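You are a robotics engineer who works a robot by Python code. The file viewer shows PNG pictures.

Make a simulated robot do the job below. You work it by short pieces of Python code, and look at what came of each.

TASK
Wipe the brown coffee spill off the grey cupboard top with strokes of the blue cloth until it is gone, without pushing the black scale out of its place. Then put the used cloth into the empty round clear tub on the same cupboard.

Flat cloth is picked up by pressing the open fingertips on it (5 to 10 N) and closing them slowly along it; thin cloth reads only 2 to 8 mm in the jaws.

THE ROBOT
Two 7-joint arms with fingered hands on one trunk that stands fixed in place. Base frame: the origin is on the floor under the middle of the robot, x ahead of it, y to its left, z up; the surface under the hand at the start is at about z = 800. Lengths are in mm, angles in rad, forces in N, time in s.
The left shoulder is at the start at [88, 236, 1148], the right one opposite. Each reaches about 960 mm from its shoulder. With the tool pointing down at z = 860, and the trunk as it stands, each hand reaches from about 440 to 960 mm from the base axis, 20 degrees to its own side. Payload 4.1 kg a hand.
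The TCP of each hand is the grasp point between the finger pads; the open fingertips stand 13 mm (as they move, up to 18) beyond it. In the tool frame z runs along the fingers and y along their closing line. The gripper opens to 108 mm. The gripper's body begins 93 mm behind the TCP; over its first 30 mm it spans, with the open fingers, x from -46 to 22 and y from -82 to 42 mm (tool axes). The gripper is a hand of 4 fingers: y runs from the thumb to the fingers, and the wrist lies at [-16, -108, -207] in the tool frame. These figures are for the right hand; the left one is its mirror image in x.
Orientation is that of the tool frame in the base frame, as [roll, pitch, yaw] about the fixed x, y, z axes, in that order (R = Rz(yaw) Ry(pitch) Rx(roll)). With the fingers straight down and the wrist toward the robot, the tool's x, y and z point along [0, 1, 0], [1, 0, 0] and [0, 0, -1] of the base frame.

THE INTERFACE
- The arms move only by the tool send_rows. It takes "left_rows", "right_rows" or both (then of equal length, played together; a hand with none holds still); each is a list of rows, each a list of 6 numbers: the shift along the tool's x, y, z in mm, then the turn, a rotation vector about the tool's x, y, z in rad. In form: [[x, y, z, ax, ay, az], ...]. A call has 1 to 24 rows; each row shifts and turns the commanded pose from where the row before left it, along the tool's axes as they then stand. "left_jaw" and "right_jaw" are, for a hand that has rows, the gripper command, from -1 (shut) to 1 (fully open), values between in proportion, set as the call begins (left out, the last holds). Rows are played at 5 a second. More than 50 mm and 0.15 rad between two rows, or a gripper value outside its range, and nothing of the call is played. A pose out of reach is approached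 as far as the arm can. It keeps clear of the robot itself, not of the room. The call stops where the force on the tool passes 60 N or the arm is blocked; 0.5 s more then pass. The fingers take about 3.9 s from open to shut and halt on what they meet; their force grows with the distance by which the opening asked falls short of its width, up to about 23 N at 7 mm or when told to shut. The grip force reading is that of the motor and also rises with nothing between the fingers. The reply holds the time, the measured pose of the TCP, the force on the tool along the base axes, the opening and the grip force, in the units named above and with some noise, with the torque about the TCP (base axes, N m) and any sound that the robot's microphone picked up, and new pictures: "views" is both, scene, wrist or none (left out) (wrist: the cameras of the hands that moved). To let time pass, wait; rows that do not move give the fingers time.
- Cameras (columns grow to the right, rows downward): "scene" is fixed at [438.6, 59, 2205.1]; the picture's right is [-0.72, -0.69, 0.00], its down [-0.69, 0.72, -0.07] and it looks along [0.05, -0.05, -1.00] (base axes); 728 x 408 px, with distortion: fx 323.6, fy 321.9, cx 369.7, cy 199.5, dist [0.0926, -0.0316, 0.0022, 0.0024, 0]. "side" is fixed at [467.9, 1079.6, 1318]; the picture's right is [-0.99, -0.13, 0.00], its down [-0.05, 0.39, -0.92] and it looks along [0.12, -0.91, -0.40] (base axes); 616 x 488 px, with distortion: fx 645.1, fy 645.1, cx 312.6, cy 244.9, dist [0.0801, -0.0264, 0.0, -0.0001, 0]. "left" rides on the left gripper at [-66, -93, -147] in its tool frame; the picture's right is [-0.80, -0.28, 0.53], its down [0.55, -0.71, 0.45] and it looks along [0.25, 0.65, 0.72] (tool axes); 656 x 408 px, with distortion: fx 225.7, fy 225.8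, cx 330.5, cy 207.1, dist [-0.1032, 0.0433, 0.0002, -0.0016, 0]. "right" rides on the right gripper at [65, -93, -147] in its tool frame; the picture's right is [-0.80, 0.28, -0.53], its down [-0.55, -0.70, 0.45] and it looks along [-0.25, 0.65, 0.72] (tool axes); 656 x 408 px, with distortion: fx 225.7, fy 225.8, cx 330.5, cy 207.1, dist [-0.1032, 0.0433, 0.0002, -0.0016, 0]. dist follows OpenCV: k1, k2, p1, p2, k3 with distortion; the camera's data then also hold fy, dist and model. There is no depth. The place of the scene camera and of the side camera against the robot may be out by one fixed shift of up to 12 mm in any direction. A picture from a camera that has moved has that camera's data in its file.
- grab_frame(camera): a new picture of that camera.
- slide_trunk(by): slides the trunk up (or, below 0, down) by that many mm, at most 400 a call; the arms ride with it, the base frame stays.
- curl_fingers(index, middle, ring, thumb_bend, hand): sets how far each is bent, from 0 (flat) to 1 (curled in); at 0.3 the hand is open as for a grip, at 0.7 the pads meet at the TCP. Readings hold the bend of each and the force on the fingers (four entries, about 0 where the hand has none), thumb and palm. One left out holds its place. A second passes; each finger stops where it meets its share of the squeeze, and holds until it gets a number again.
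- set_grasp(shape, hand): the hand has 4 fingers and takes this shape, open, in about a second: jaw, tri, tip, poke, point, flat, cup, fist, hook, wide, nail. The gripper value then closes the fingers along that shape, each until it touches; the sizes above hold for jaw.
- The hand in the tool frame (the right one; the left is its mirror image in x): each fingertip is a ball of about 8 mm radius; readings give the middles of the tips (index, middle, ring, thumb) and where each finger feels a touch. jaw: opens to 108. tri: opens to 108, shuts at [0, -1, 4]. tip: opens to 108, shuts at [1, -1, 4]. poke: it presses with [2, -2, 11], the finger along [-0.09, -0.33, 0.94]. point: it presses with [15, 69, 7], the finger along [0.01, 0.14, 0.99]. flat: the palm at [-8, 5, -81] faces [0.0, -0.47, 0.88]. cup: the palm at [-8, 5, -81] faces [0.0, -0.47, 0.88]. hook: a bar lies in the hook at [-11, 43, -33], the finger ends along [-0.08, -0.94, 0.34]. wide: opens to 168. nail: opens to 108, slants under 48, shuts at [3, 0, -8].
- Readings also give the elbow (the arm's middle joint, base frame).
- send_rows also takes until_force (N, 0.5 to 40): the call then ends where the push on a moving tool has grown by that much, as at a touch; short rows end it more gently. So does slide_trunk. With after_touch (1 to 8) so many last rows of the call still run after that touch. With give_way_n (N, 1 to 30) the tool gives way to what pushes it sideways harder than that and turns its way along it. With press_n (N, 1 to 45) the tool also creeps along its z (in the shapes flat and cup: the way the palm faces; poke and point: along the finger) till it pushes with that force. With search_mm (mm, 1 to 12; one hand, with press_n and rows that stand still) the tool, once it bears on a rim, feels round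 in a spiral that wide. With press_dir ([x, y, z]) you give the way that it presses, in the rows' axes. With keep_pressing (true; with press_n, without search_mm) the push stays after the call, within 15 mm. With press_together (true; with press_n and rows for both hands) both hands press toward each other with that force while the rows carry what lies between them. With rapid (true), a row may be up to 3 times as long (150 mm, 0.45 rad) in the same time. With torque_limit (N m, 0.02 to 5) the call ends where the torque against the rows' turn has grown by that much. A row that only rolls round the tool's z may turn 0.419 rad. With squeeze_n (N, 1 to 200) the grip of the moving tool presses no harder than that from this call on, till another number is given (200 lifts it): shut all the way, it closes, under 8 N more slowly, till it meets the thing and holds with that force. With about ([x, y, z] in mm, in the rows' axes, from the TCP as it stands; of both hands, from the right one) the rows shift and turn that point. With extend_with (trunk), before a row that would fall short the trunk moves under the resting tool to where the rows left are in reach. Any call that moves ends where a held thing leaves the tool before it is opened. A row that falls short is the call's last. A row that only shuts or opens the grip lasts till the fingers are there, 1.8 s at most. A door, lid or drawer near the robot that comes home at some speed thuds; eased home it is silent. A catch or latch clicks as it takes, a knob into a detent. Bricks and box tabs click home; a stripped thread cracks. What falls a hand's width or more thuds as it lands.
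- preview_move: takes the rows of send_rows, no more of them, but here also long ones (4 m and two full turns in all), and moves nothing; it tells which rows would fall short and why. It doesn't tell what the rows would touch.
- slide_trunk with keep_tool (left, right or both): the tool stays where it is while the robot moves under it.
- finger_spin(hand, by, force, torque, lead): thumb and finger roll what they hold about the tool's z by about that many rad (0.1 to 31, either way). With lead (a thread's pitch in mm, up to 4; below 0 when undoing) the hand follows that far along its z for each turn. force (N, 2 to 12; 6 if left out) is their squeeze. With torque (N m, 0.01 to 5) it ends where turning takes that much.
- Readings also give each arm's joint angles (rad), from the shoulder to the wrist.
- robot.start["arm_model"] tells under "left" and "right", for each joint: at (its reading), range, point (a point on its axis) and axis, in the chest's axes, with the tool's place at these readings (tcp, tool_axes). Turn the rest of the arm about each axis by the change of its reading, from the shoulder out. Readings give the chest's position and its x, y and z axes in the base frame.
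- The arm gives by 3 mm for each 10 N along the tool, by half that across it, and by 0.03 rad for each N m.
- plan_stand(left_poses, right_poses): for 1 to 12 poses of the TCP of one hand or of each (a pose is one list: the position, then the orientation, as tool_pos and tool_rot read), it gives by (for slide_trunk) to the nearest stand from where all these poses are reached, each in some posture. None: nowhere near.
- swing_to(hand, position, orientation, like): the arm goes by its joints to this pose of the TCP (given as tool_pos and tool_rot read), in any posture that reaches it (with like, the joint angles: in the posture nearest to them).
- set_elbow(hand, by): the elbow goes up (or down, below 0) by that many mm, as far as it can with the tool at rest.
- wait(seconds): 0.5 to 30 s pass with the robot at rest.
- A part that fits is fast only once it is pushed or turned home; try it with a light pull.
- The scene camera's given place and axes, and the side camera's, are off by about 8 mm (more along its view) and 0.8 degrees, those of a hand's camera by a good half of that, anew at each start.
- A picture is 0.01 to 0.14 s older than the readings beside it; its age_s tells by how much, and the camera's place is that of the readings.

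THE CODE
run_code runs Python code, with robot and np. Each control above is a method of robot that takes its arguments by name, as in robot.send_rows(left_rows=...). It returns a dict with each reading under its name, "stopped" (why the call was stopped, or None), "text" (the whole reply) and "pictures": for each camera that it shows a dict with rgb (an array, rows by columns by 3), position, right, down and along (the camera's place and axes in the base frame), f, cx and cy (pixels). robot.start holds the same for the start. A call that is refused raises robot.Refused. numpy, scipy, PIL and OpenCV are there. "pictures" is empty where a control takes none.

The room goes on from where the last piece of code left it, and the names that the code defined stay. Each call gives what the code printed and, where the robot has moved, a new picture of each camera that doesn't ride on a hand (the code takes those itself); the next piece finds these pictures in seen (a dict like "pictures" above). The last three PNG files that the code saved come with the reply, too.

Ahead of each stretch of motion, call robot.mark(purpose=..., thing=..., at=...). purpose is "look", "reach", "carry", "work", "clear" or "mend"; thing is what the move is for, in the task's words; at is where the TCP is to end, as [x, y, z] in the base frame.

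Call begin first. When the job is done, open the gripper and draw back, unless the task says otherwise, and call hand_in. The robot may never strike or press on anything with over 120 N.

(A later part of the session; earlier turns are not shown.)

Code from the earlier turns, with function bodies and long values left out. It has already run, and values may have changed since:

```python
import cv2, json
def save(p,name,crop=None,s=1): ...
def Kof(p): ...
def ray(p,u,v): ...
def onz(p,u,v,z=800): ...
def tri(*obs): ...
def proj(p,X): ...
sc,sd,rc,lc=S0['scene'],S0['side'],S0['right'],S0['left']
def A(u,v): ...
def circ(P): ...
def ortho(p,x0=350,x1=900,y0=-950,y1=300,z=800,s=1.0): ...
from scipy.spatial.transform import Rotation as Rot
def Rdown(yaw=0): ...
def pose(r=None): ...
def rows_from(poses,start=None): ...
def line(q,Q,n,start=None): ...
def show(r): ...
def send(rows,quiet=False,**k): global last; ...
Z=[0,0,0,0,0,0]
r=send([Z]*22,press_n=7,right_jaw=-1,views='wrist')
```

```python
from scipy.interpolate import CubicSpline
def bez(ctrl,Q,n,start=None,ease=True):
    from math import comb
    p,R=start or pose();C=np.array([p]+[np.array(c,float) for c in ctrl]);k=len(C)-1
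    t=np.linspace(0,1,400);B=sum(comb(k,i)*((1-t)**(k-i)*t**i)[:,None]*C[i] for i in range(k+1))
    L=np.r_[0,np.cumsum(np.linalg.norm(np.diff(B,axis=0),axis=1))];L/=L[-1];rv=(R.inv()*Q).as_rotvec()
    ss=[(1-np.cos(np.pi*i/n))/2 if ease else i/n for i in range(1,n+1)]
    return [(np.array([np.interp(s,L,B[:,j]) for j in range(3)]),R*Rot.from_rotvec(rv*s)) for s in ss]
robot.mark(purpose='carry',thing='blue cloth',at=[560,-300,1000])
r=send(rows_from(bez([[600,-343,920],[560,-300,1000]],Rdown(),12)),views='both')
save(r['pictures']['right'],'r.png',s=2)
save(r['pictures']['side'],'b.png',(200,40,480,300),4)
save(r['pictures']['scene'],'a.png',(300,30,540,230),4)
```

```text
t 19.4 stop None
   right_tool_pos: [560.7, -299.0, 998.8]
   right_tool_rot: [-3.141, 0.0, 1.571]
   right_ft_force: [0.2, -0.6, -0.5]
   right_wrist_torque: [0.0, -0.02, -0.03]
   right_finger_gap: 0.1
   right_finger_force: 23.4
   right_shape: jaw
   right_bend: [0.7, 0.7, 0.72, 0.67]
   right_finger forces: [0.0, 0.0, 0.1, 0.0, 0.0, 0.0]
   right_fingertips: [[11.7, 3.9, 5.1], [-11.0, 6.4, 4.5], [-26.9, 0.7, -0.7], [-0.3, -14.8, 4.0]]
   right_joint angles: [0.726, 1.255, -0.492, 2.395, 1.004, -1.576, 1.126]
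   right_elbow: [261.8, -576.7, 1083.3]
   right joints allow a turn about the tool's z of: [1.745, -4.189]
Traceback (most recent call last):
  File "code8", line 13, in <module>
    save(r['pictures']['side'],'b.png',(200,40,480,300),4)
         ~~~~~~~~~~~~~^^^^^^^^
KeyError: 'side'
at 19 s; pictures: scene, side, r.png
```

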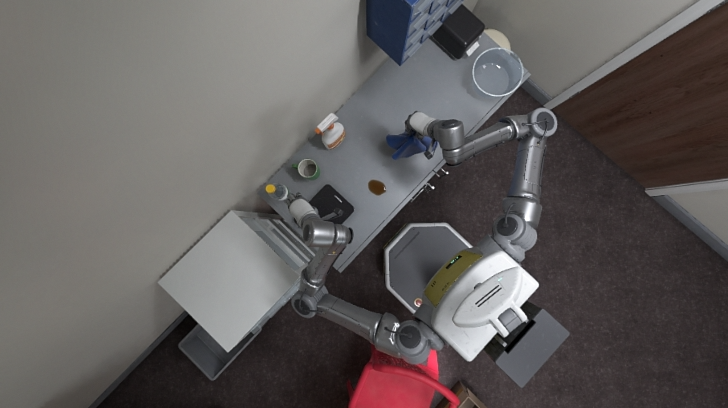

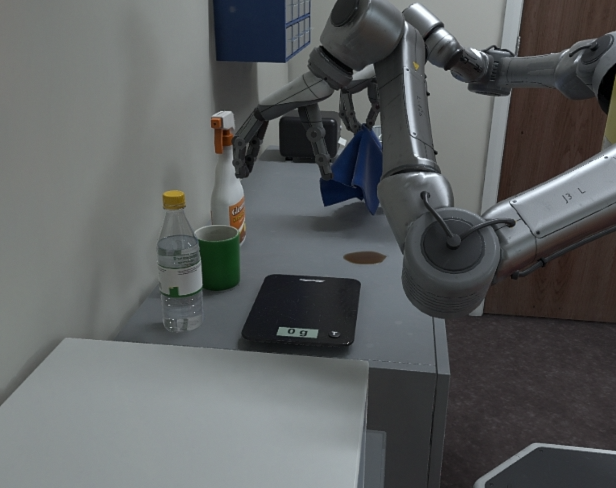

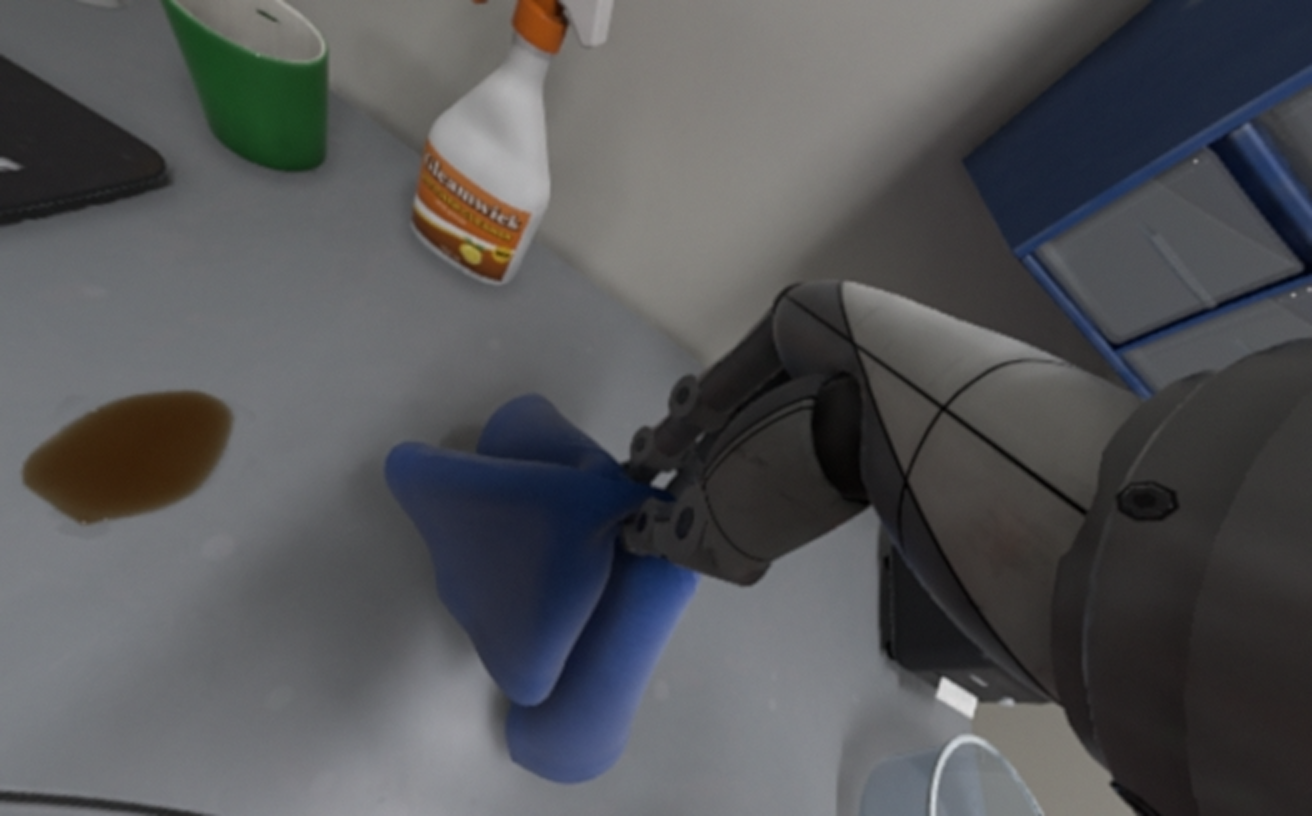

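```python
def grab(c): return robot.grab_frame(camera=c)['pictures'][c]
H1={c:grab(c) for c in ('scene','side','right','left')}
save(H1['side'],'b.png',(260,60,440,280),5)
save(H1['scene'],'a.png',(340,80,480,220),7)
save(np.hstack([ortho(H1['right'],400,750,-250,120,s=2),ortho(H1['scene'],400,750,-250,120,s=2)]),'o.png')
print(tri((rc,25,306),(H1['right'],40,261)))
```

```text
(array([492.3, -74.5, 783.3]), array([0.4, 0.4]))
at 21 s; pictures: b.png, a.png, o.png
```

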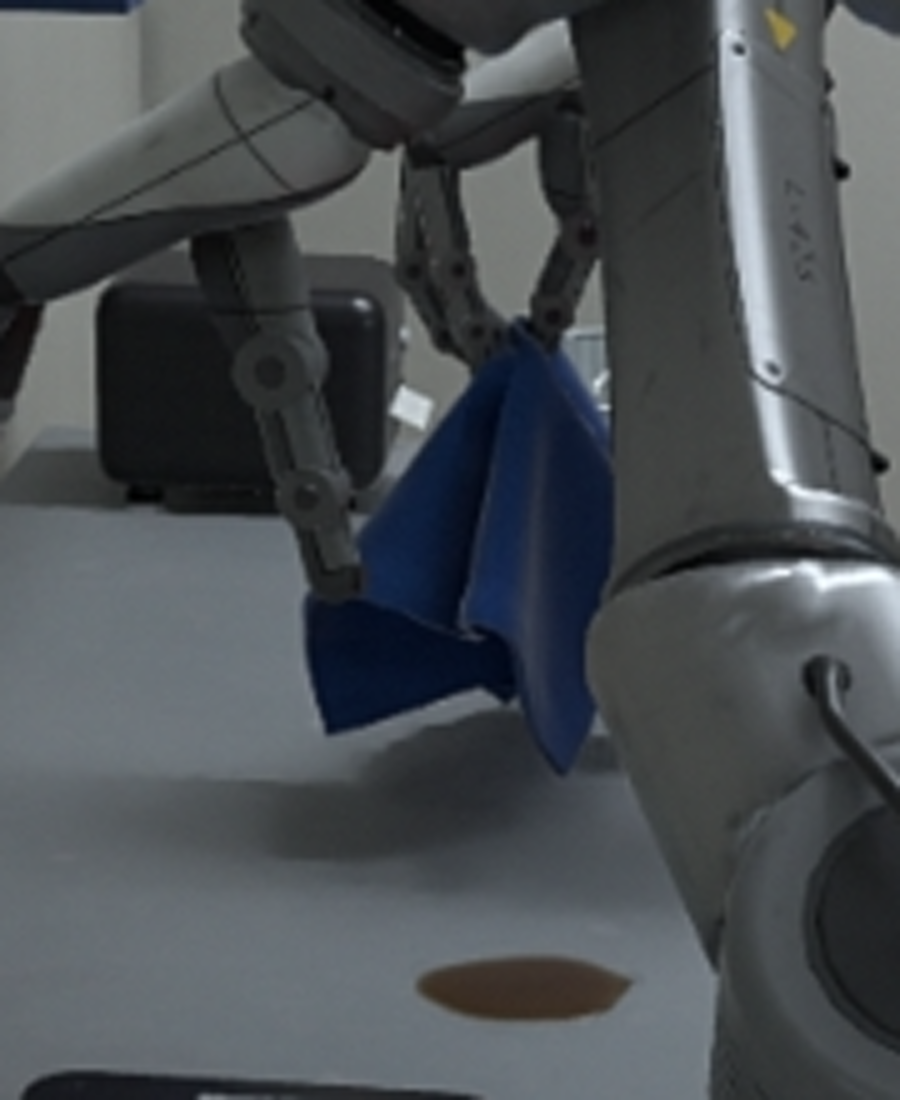

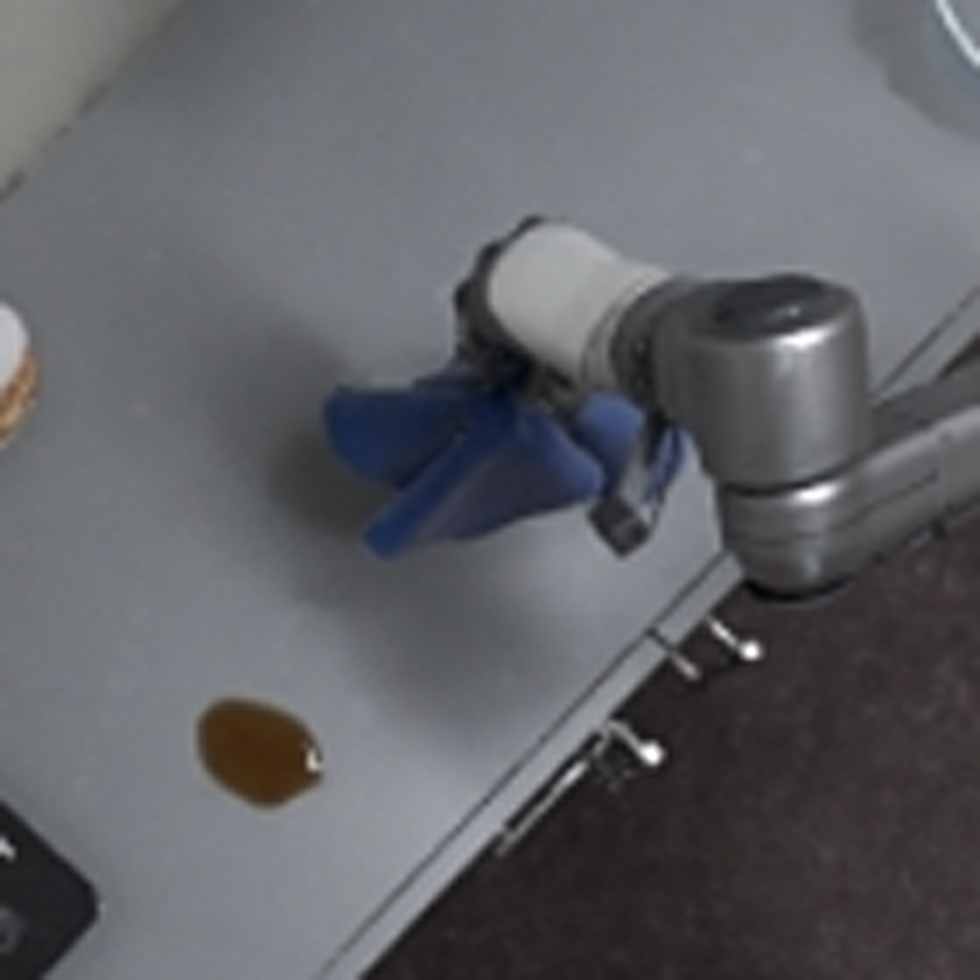

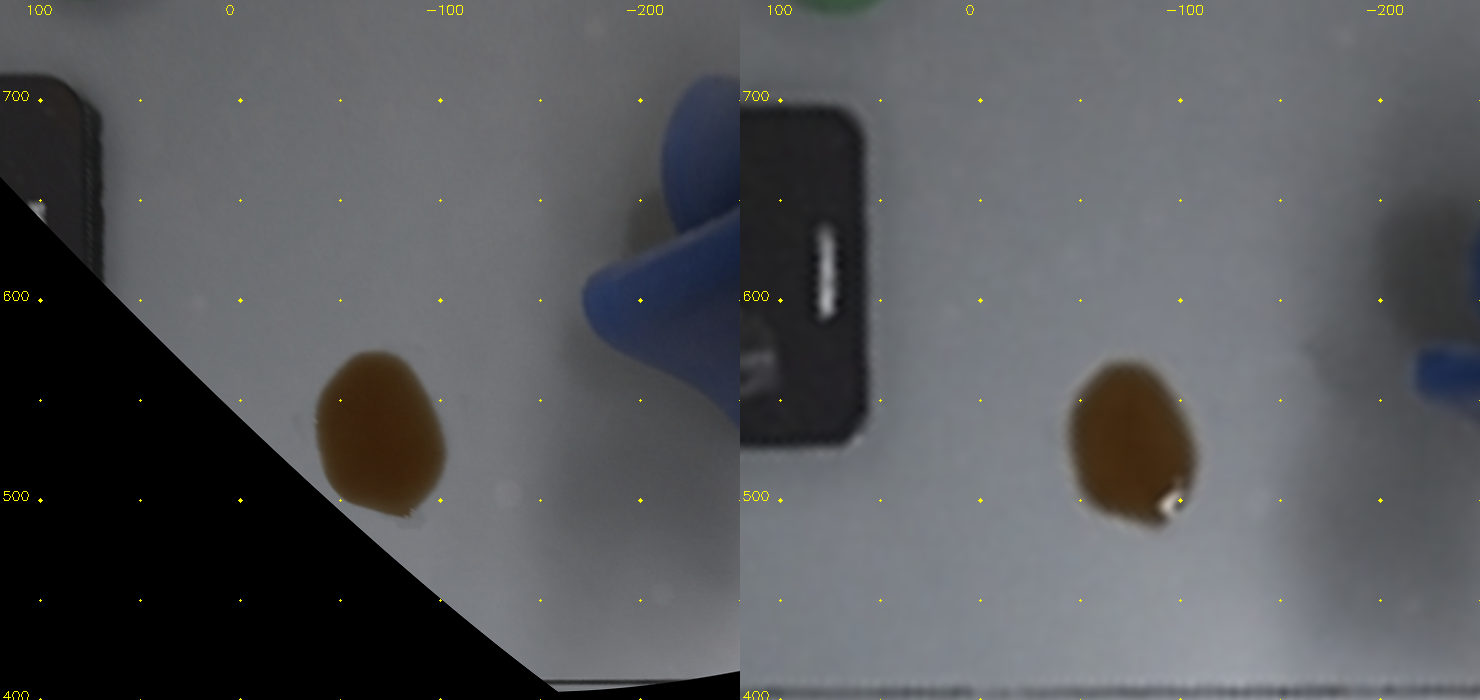

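```python
robot.mark(purpose='carry',thing='blue cloth',at=[532,-135,818])
r=send(rows_from(bez([[555,-270,945],[535,-170,900],[532,-135,842]],Rdown(),14)),quiet=True)
if not r['stopped']:
    r=send([[0,0,3,0,0,0]]*11,until_force=4)
def look(box=(380,750,-350,130)):
    global H
    H={c:grab(c) for c in ('scene','side','right','left')}
    save(H['right'],'r.png',s=2)
    save(H['side'],'b.png',(230,140,450,320),5)
    save(np.hstack([ortho(H['scene'],*box,s=1.6),ortho(H['left'],*box,s=1.6)]),'o.png')
look()
```

```text
25.5 None [530.8, -136.0, 840.4] [-0.3, 0.3, 1.2] 0.1 22.9 [0.0, 0.0, 0.1, 0.1, 0.0, 0.0]
t 27.3 stop stopped in row 6 (right hand): the force on the tool changed by as much as was asked; the commanded pose now lies on the row's line, as far along as the tool got
   right_tool_pos: [532.0, -136.1, 829.7]
   right_tool_rot: [-3.141, 0.0, 1.571]
   right_ft_force: [-1.1, -0.1, 3.4]
   right_wrist_torque: [0.02, -0.01, -0.03]
   right_finger_gap: 0.1
   right_finger_force: 22.6
   right_shape: jaw
   right_bend: [0.7, 0.7, 0.72, 0.67]
   right_finger forces: [0.1, 0.0, 0.0, 0.0, 0.0, 0.1]
   right_fingertips: [[11.7, 3.9, 5.1], [-11.1, 6.3, 4.8], [-26.9, 0.7, -0.7], [-0.3, -14.8, 4.0]]
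   right_joint angles: [0.691, 0.784, -1.014, 2.36, 0.379, -1.716, 1.377]
   right_elbow: [321.4, -462.2, 941.3]
   right joints allow a turn about the tool's z of: [0.349, -4.712]
   stopped in row 6 (right hand): the force on the tool changed by as much as was asked; the commanded pose now lies on the row's line, as far along as the tool got
at 27 s; pictures: scene, side, r.png, b.png, o.png
```

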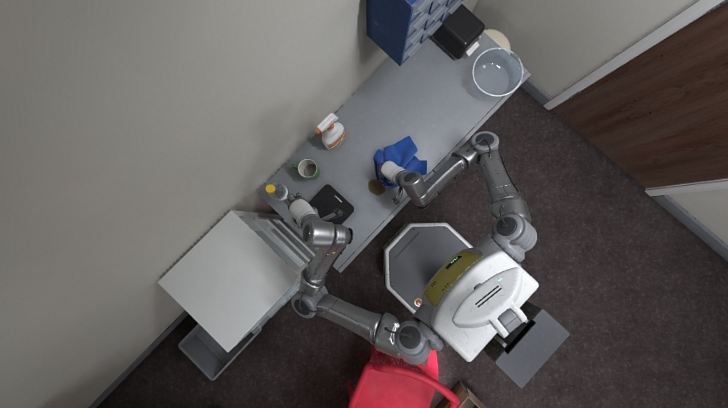

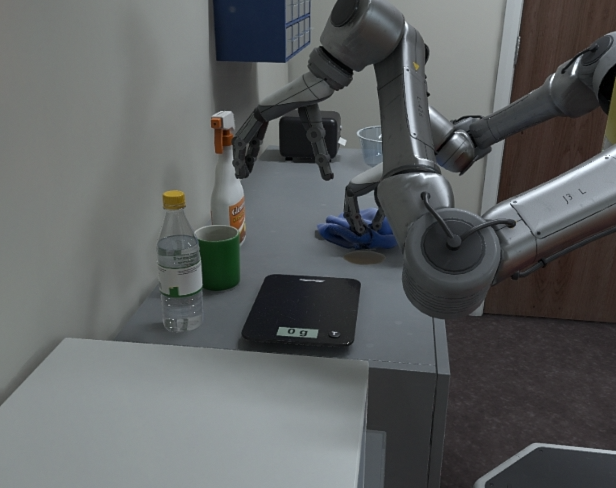

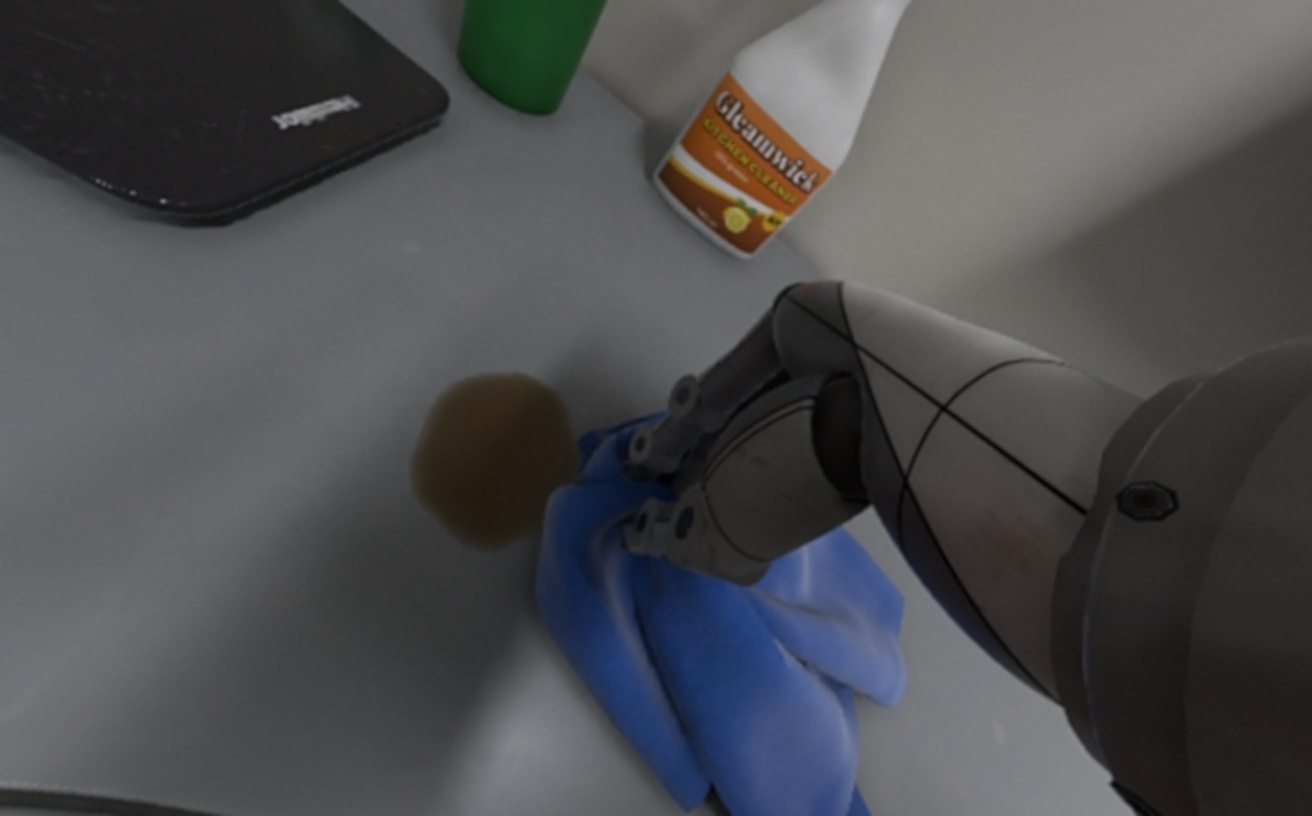

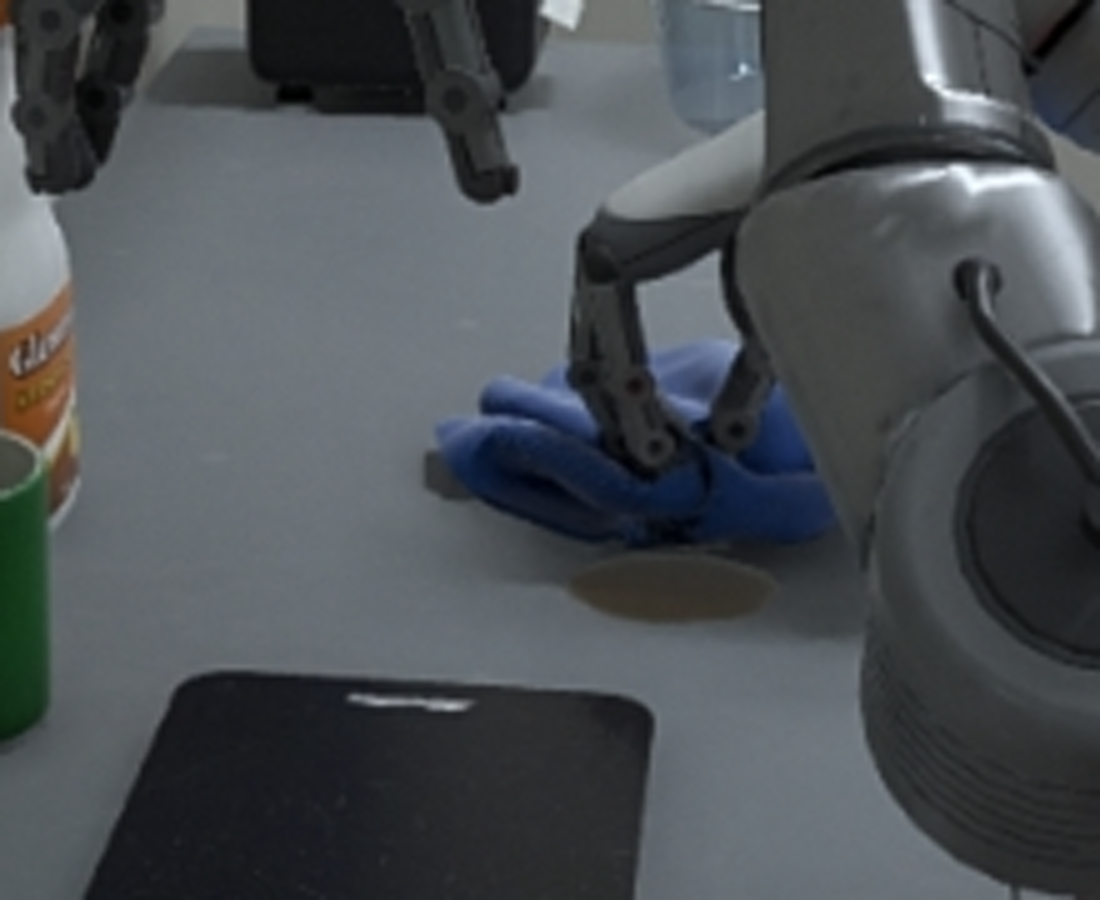

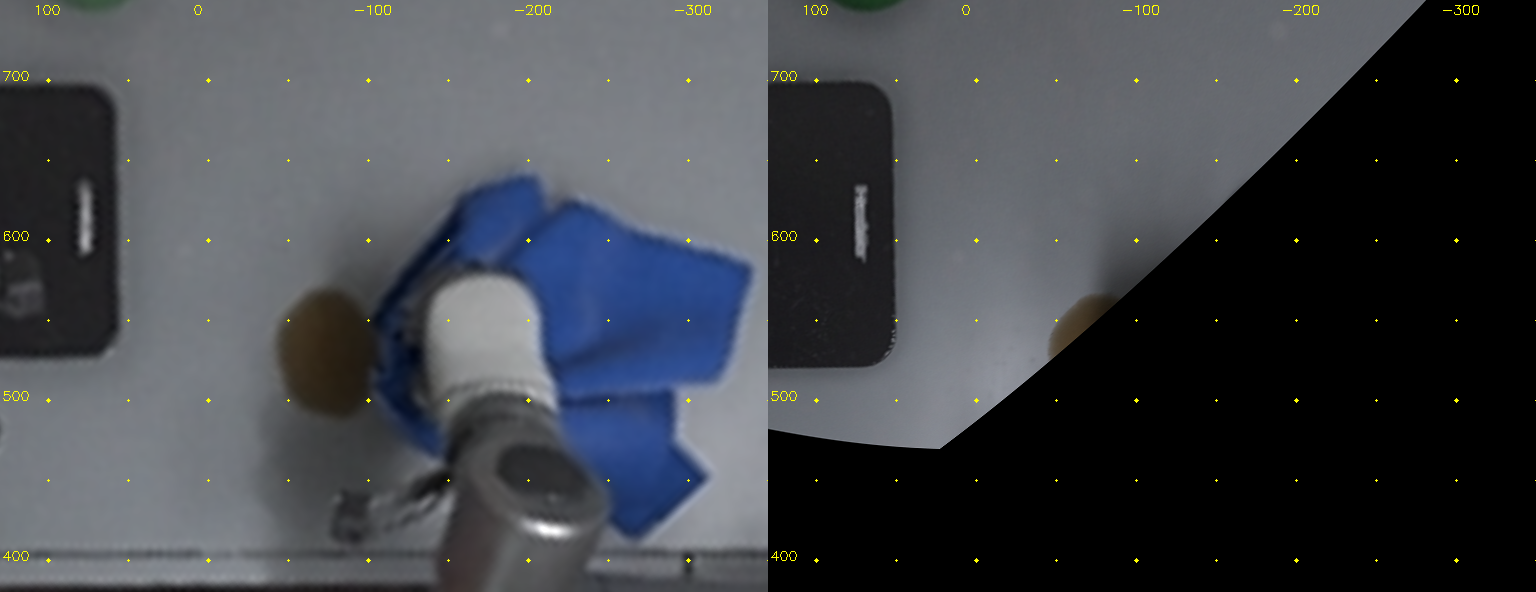

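```python
from scipy.interpolate import PchipInterpolator
def wipe_rows(pts,n):
    p,R=pose();P=np.array([p[:2]]+pts,float)
    s=np.r_[0,np.cumsum(np.linalg.norm(np.diff(P,axis=0),axis=1)**0.7)]
    f=PchipInterpolator(s,P)
    return rows_from([(np.r_[f(t),p[2]],Rdown()) for t in np.linspace(0,s[-1],n+1)[1:]])
rows=wipe_rows([[520,-105],[518,-35],[531,-15],[544,-35],[545,-110],[548,-145]],22)
pv=robot.preview_move(right_rows=rows)['text'];print(pv)
if pv.startswith('every'):
    robot.mark(purpose='work',thing='brown coffee spill',at=[548,-145,828])
    r=send(rows,press_n=6)
    look()
```

```text
every row is in reach
right fingertips at the last pose, as now bent (base frame): [[552.0, -133.0, 823.0], [555.0, -156.0, 823.0], [549.0, -172.0, 829.0], [533.0, -145.0, 824.0]]
t 32.2 stop None
   right_tool_pos: [546.7, -141.6, 825.7]
   right_tool_rot: [-3.141, -0.003, 1.573]
   right_ft_force: [-0.5, 2.9, 5.7]
   right_wrist_torque: [0.04, 0.02, -0.05]
   right_finger_gap: 0.1
   right_finger_force: 23.0
   right_shape: jaw
   right_bend: [0.7, 0.7, 0.72, 0.67]
   right_finger forces: [0.0, 0.0, 0.0, 0.0, 0.0, 0.0]
   right_fingertips: [[11.7, 3.9, 5.1], [-11.1, 6.3, 4.8], [-26.9, 0.7, -0.7], [-0.3, -14.8, 4.0]]
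   right_joint angles: [0.658, 0.77, -0.956, 2.313, 0.377, -1.684, 1.309]
   right_elbow: [316.0, -457.8, 930.1]
   right joints allow a turn about the tool's z of: [1.222, -4.538]
at 32 s; pictures: scene, side, r.png, b.png, o.png
```

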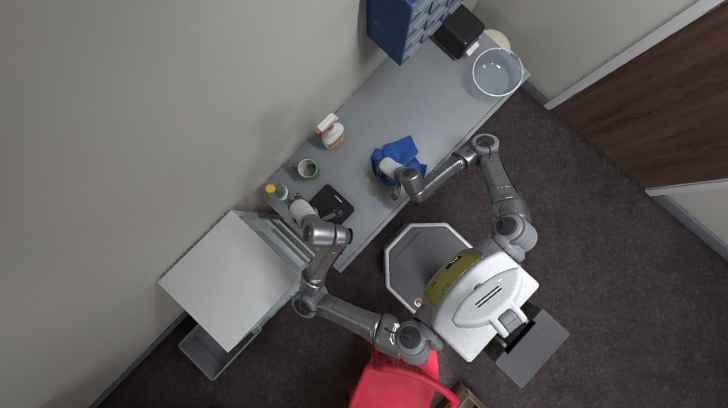

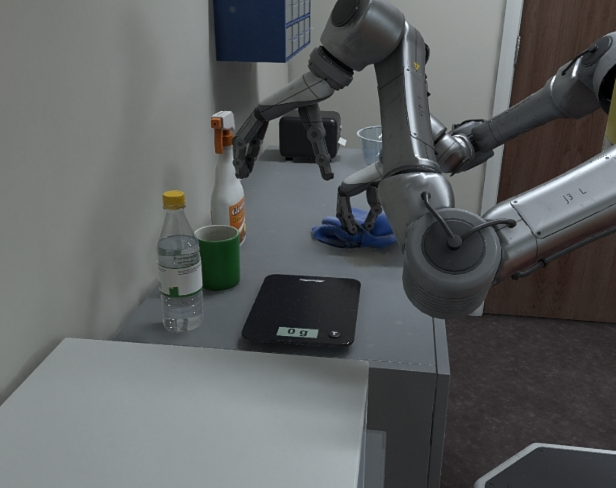

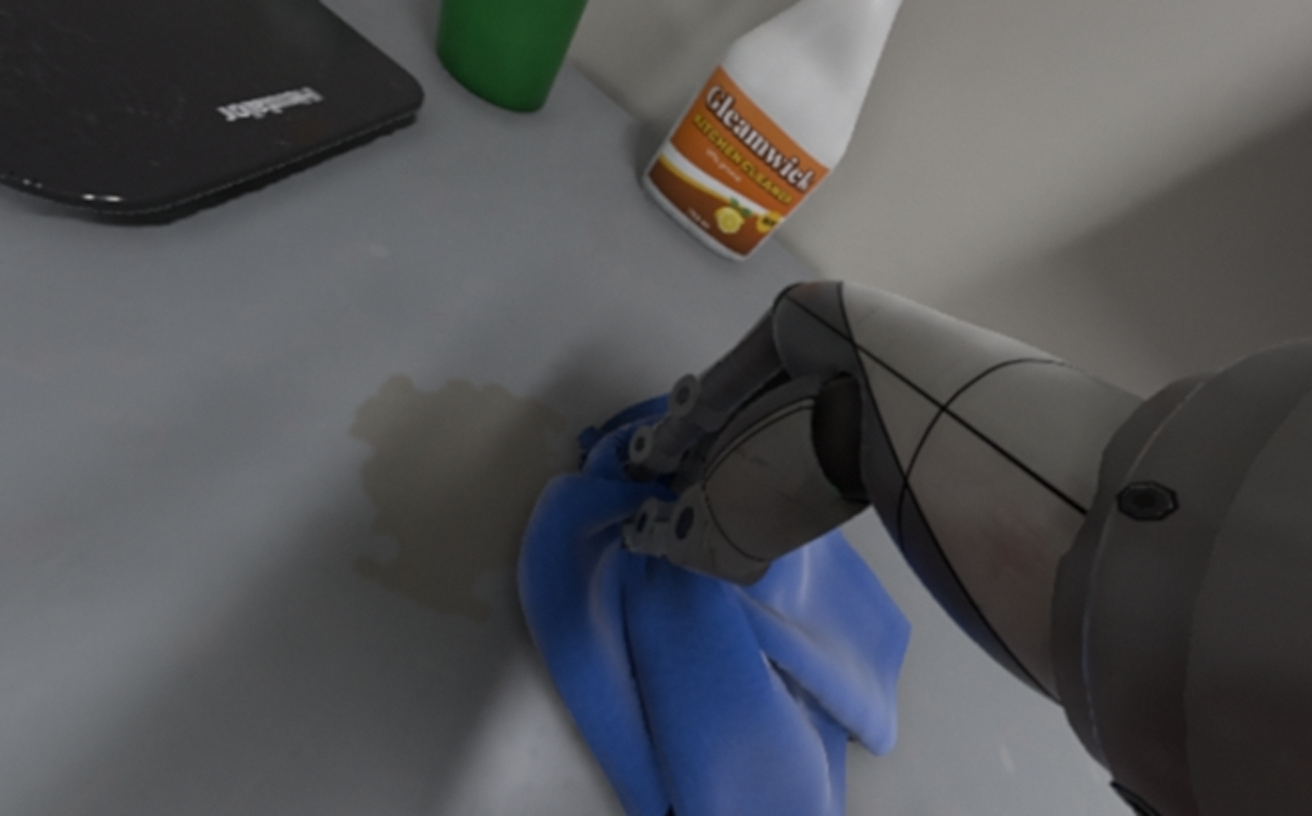

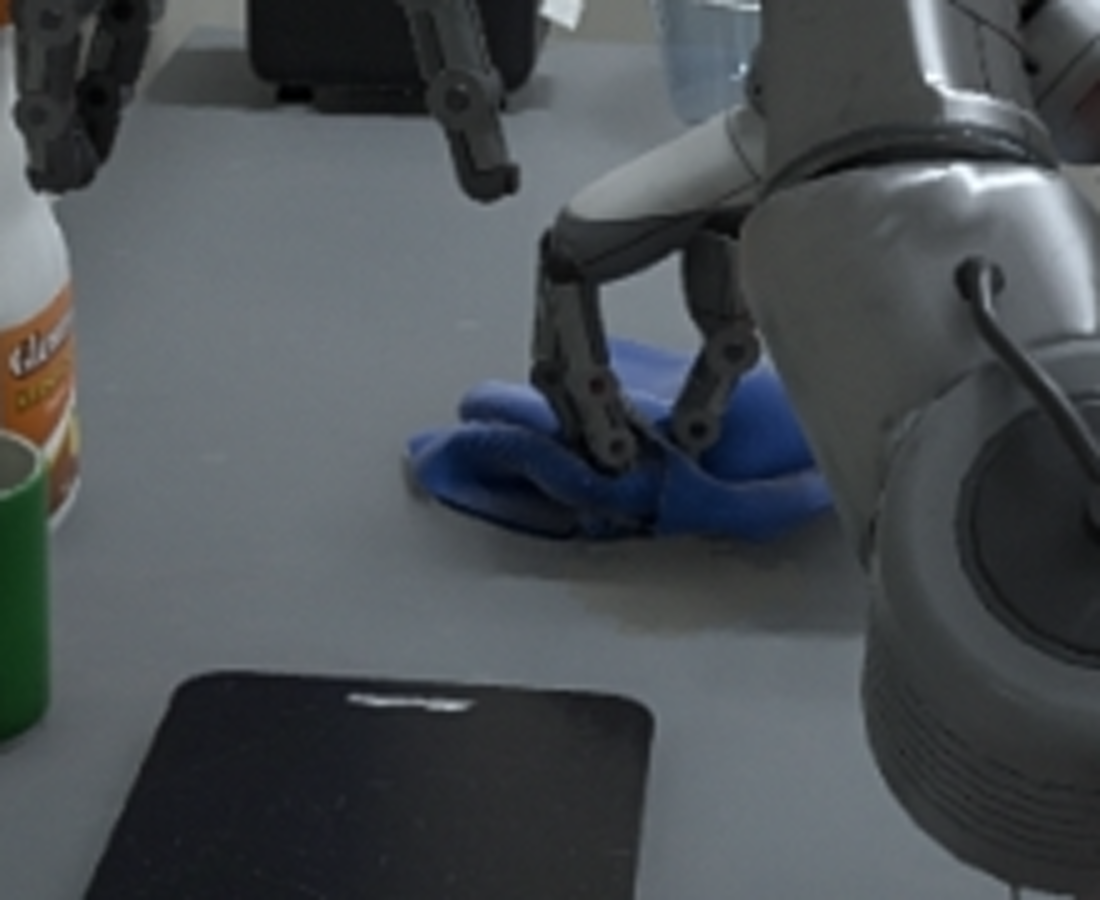

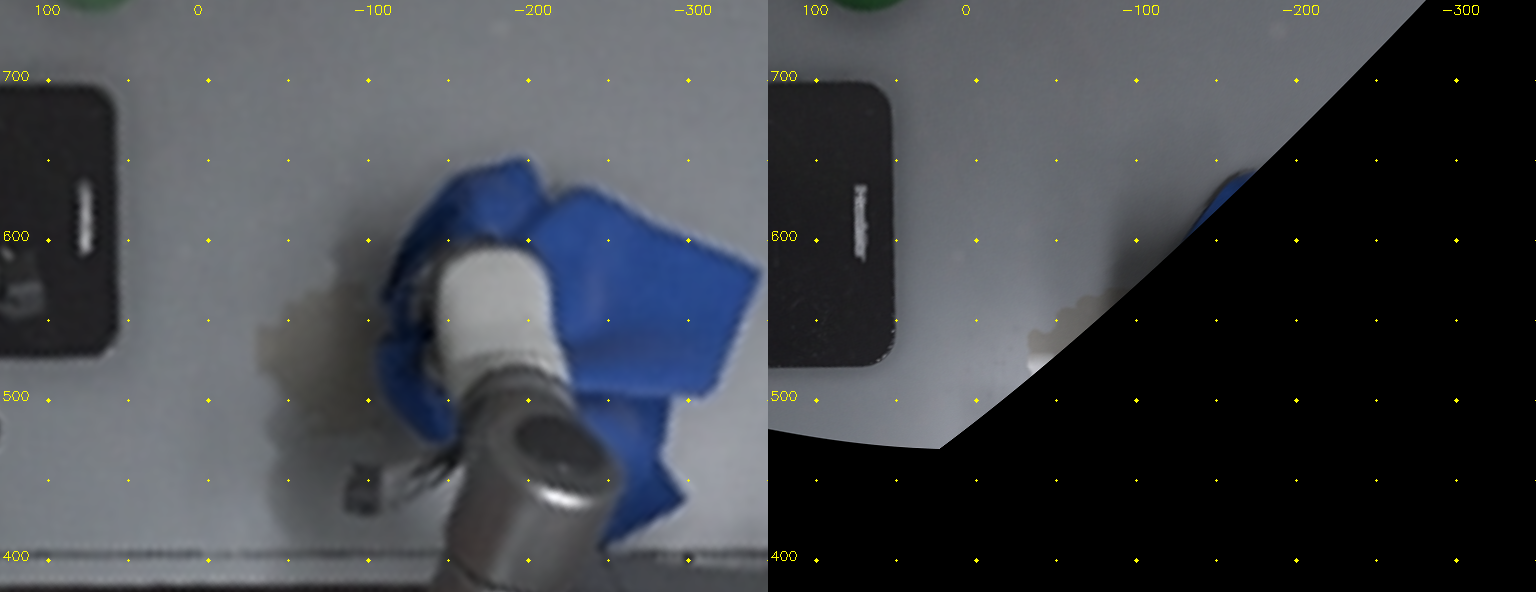

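```python
def enh(im,lo=-8,hi=16):
    f=cv2.GaussianBlur(im.astype('f4'),(0,0),1.2);d=(f[...,0]-f[...,2])/(f.mean(2)+5)*90
    g=np.clip((d-lo)/(hi-lo)*255,0,255).astype('u1');return np.dstack([g]*3)
def look2(box=(400,700,-280,100)):
    global H
    H={c:grab(c) for c in ('scene','side','right','left')}
    save(H['right'],'r.png',s=2)
    o=np.hstack([ortho(H['right'],*box,s=1.8),ortho(H['scene'],*box,s=1.8)])
    save(np.vstack([o,enh(o)]),'o.png')
robot.mark(purpose='work',thing='brown coffee spill',at=[495,-165,826])
for pts in ([[564,-115],[564,-30],[551,-8],[538,-30],[537,-115],[526,-140]],[[513,-115],[513,-30],[501,-8],[489,-30],[489,-115],[495,-165]]):
    rows=wipe_rows(pts,22)
    pv=robot.preview_move(right_rows=rows)['text']
    if not pv.startswith('every'): print(pv);break
    r=send(rows,press_n=7,quiet=True)
    if r['stopped']: break
show(r)
look2()
```

```text
37.1 None [527.6, -141.3, 824.9] [2.2, 2.5, 6.7] 0.1 23.2 [0.0, 0.0, 0.0, 0.0, 0.0, 0.0]
42.0 None [494.0, -164.9, 825.7] [-2.0, 2.1, 6.7] 0.1 23.4 [0.1, 0.0, 0.0, 0.0, 0.1, 0.0]
t 42.0 stop None
   right_tool_pos: [494.0, -164.9, 825.7]
   right_tool_rot: [-3.141, -0.004, 1.571]
   right_ft_force: [-2.0, 2.1, 6.7]
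   right_wrist_torque: [0.07, -0.01, -0.01]
   right_finger_gap: 0.1
   right_finger_force: 23.4
   right_shape: jaw
   right_bend: [0.7, 0.7, 0.72, 0.67]
   right_finger forces: [0.1, 0.0, 0.0, 0.0, 0.1, 0.0]
   right_fingertips: [[12.2, 4.0, 4.5], [-11.1, 6.3, 4.8], [-26.9, 0.7, -0.7], [-0.3, -14.8, 4.0]]
   right_joint angles: [0.499, 0.766, -0.885, 2.459, 0.288, -1.773, 1.251]
   right_elbow: [267.8, -472.2, 897.6]
   right joints allow a turn about the tool's z of: [0.349, -4.712]
at 42 s; pictures: scene, side, r.png, o.png
```

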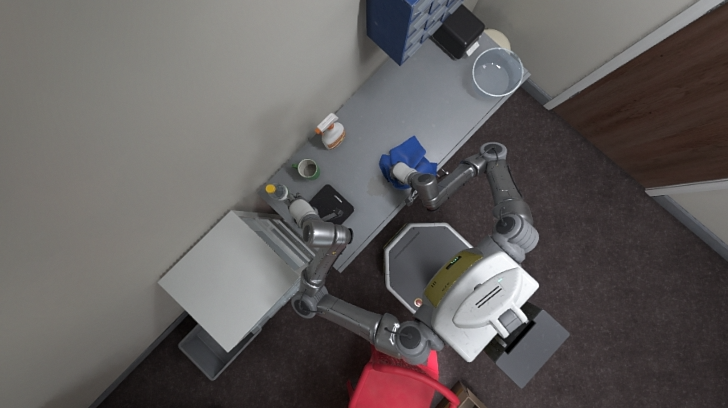

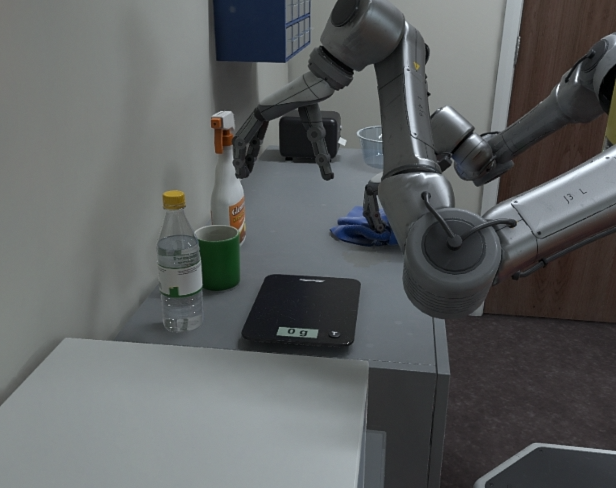

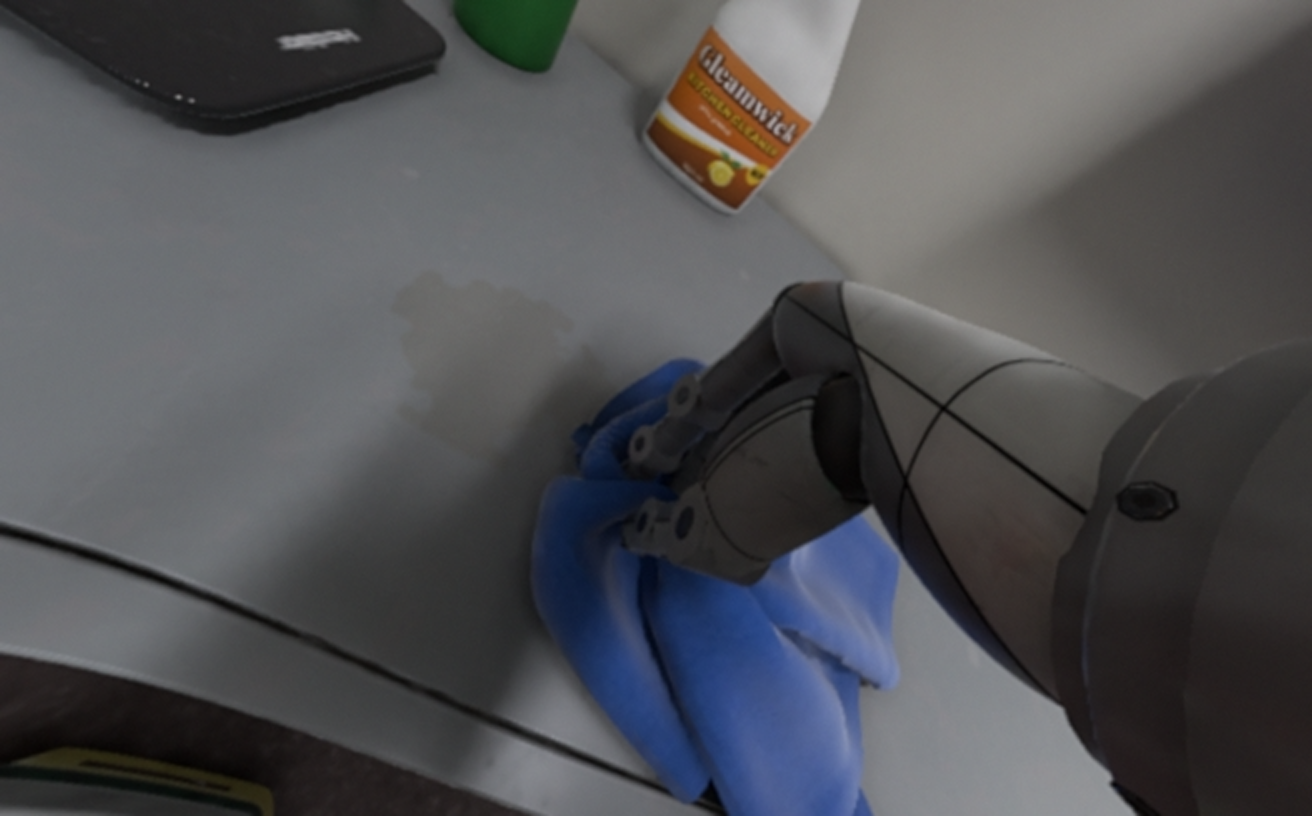

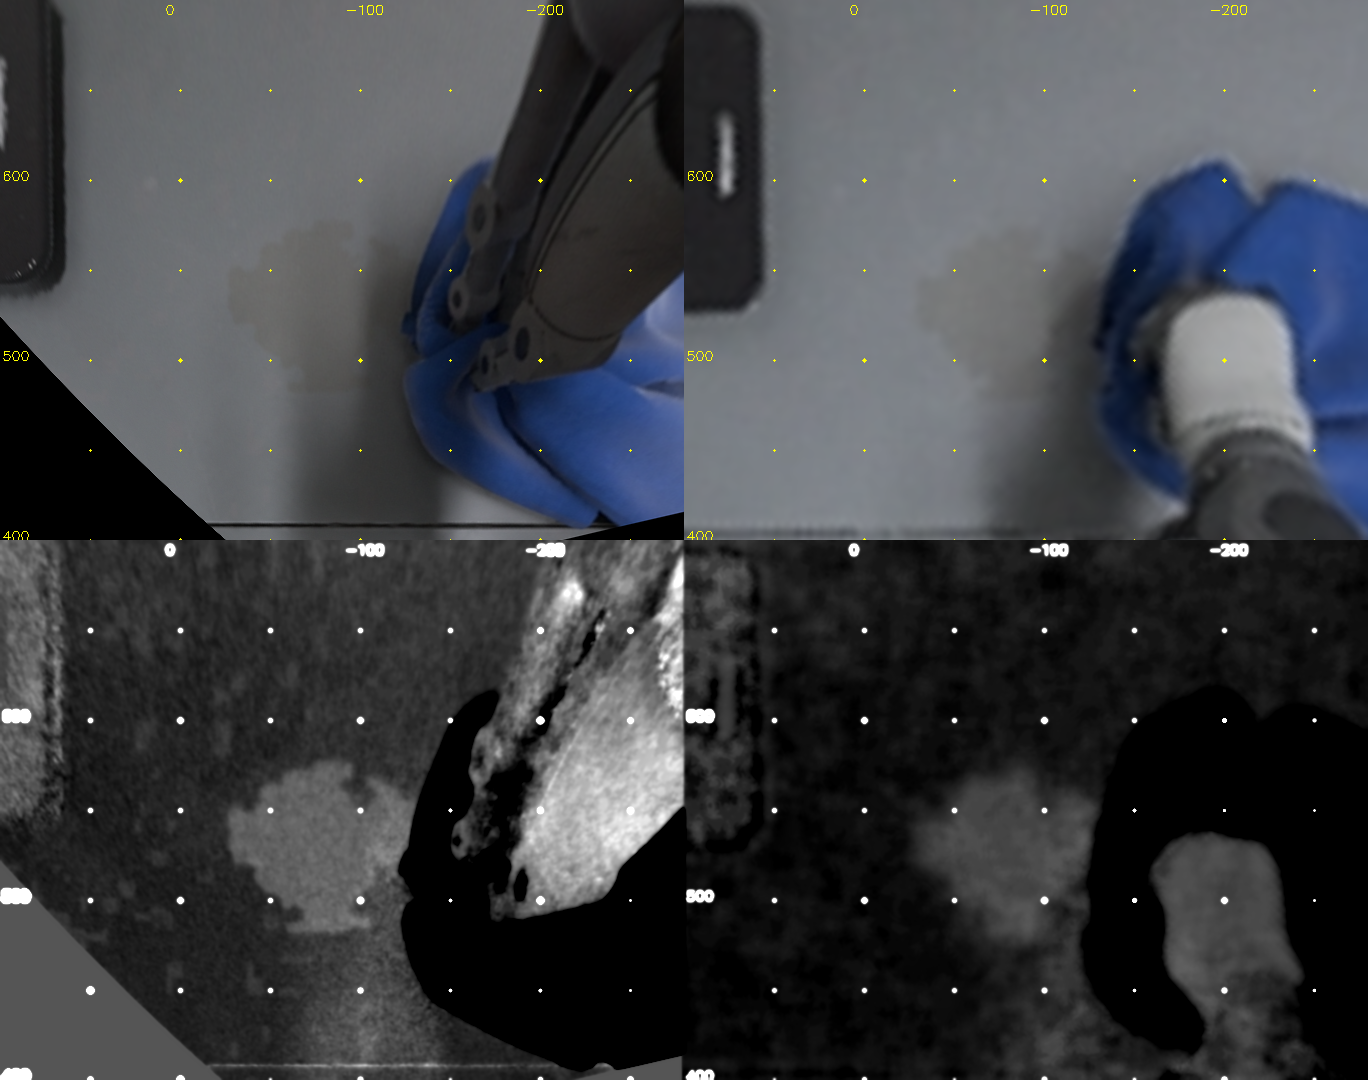

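```python
hist=[H]
def chroma(p,x0,x1,y0,y1):
    X,Y=np.meshgrid(np.arange(x0,x1,2.),np.arange(y0,y1,2.))
    q=proj(p,np.c_[X.ravel(),Y.ravel(),np.full(X.size,800)]).round().astype(int)
    c=np.asarray(p['rgb'],float)[q[:,1],q[:,0]].mean(0);return round((c[0]-c[2])/c.mean()*100,2)
def film(H): return {c:(chroma(H[c],515,555,-85,-50),chroma(H[c],590,620,-85,-50),chroma(H[c],500,550,-10,20)) for c in ('scene','right')}
print(film(H))
def strokes(sets,f,n=22):
    for pts in sets:
        rows=wipe_rows(pts,n)
        pv=robot.preview_move(right_rows=rows)['text']
        if not pv.startswith('every'): print(pv);break
        r=send(rows,press_n=f,quiet=True)
        if r['stopped']: break
robot.mark(purpose='work',thing='brown coffee spill',at=[562,-200,824])
strokes(([[502,-125],[504,-30],[514,-8],[524,-30],[524,-130],[534,-160]],[[544,-130],[544,-30],[554,-10],[564,-30],[564,-130],[562,-200]]),11)
look2();hist.append(H);print(film(H))
```

```text
{'scene': (np.float64(-1.55), np.float64(-7.57), np.float64(-8.14)), 'right': (np.float64(1.56), np.float64(-4.48), np.float64(-5.57))}
47.0 None [534.3, -160.2, 823.1] [-1.3, 3.8, 11.8] 0.1 23.2 [0.0, 0.0, 0.0, 0.0, 0.0, 0.0]
51.9 None [563.2, -199.2, 823.5] [0.3, 3.1, 11.6] 0.1 22.9 [0.0, 0.0, 0.0, 0.1, 0.1, 0.1]
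{'scene': (np.float64(-5.25), np.float64(-7.64), np.float64(-7.97)), 'right': (np.float64(-2.67), np.float64(-4.88), np.float64(0.59))}
at 52 s; pictures: scene, side, r.png, o.png
```

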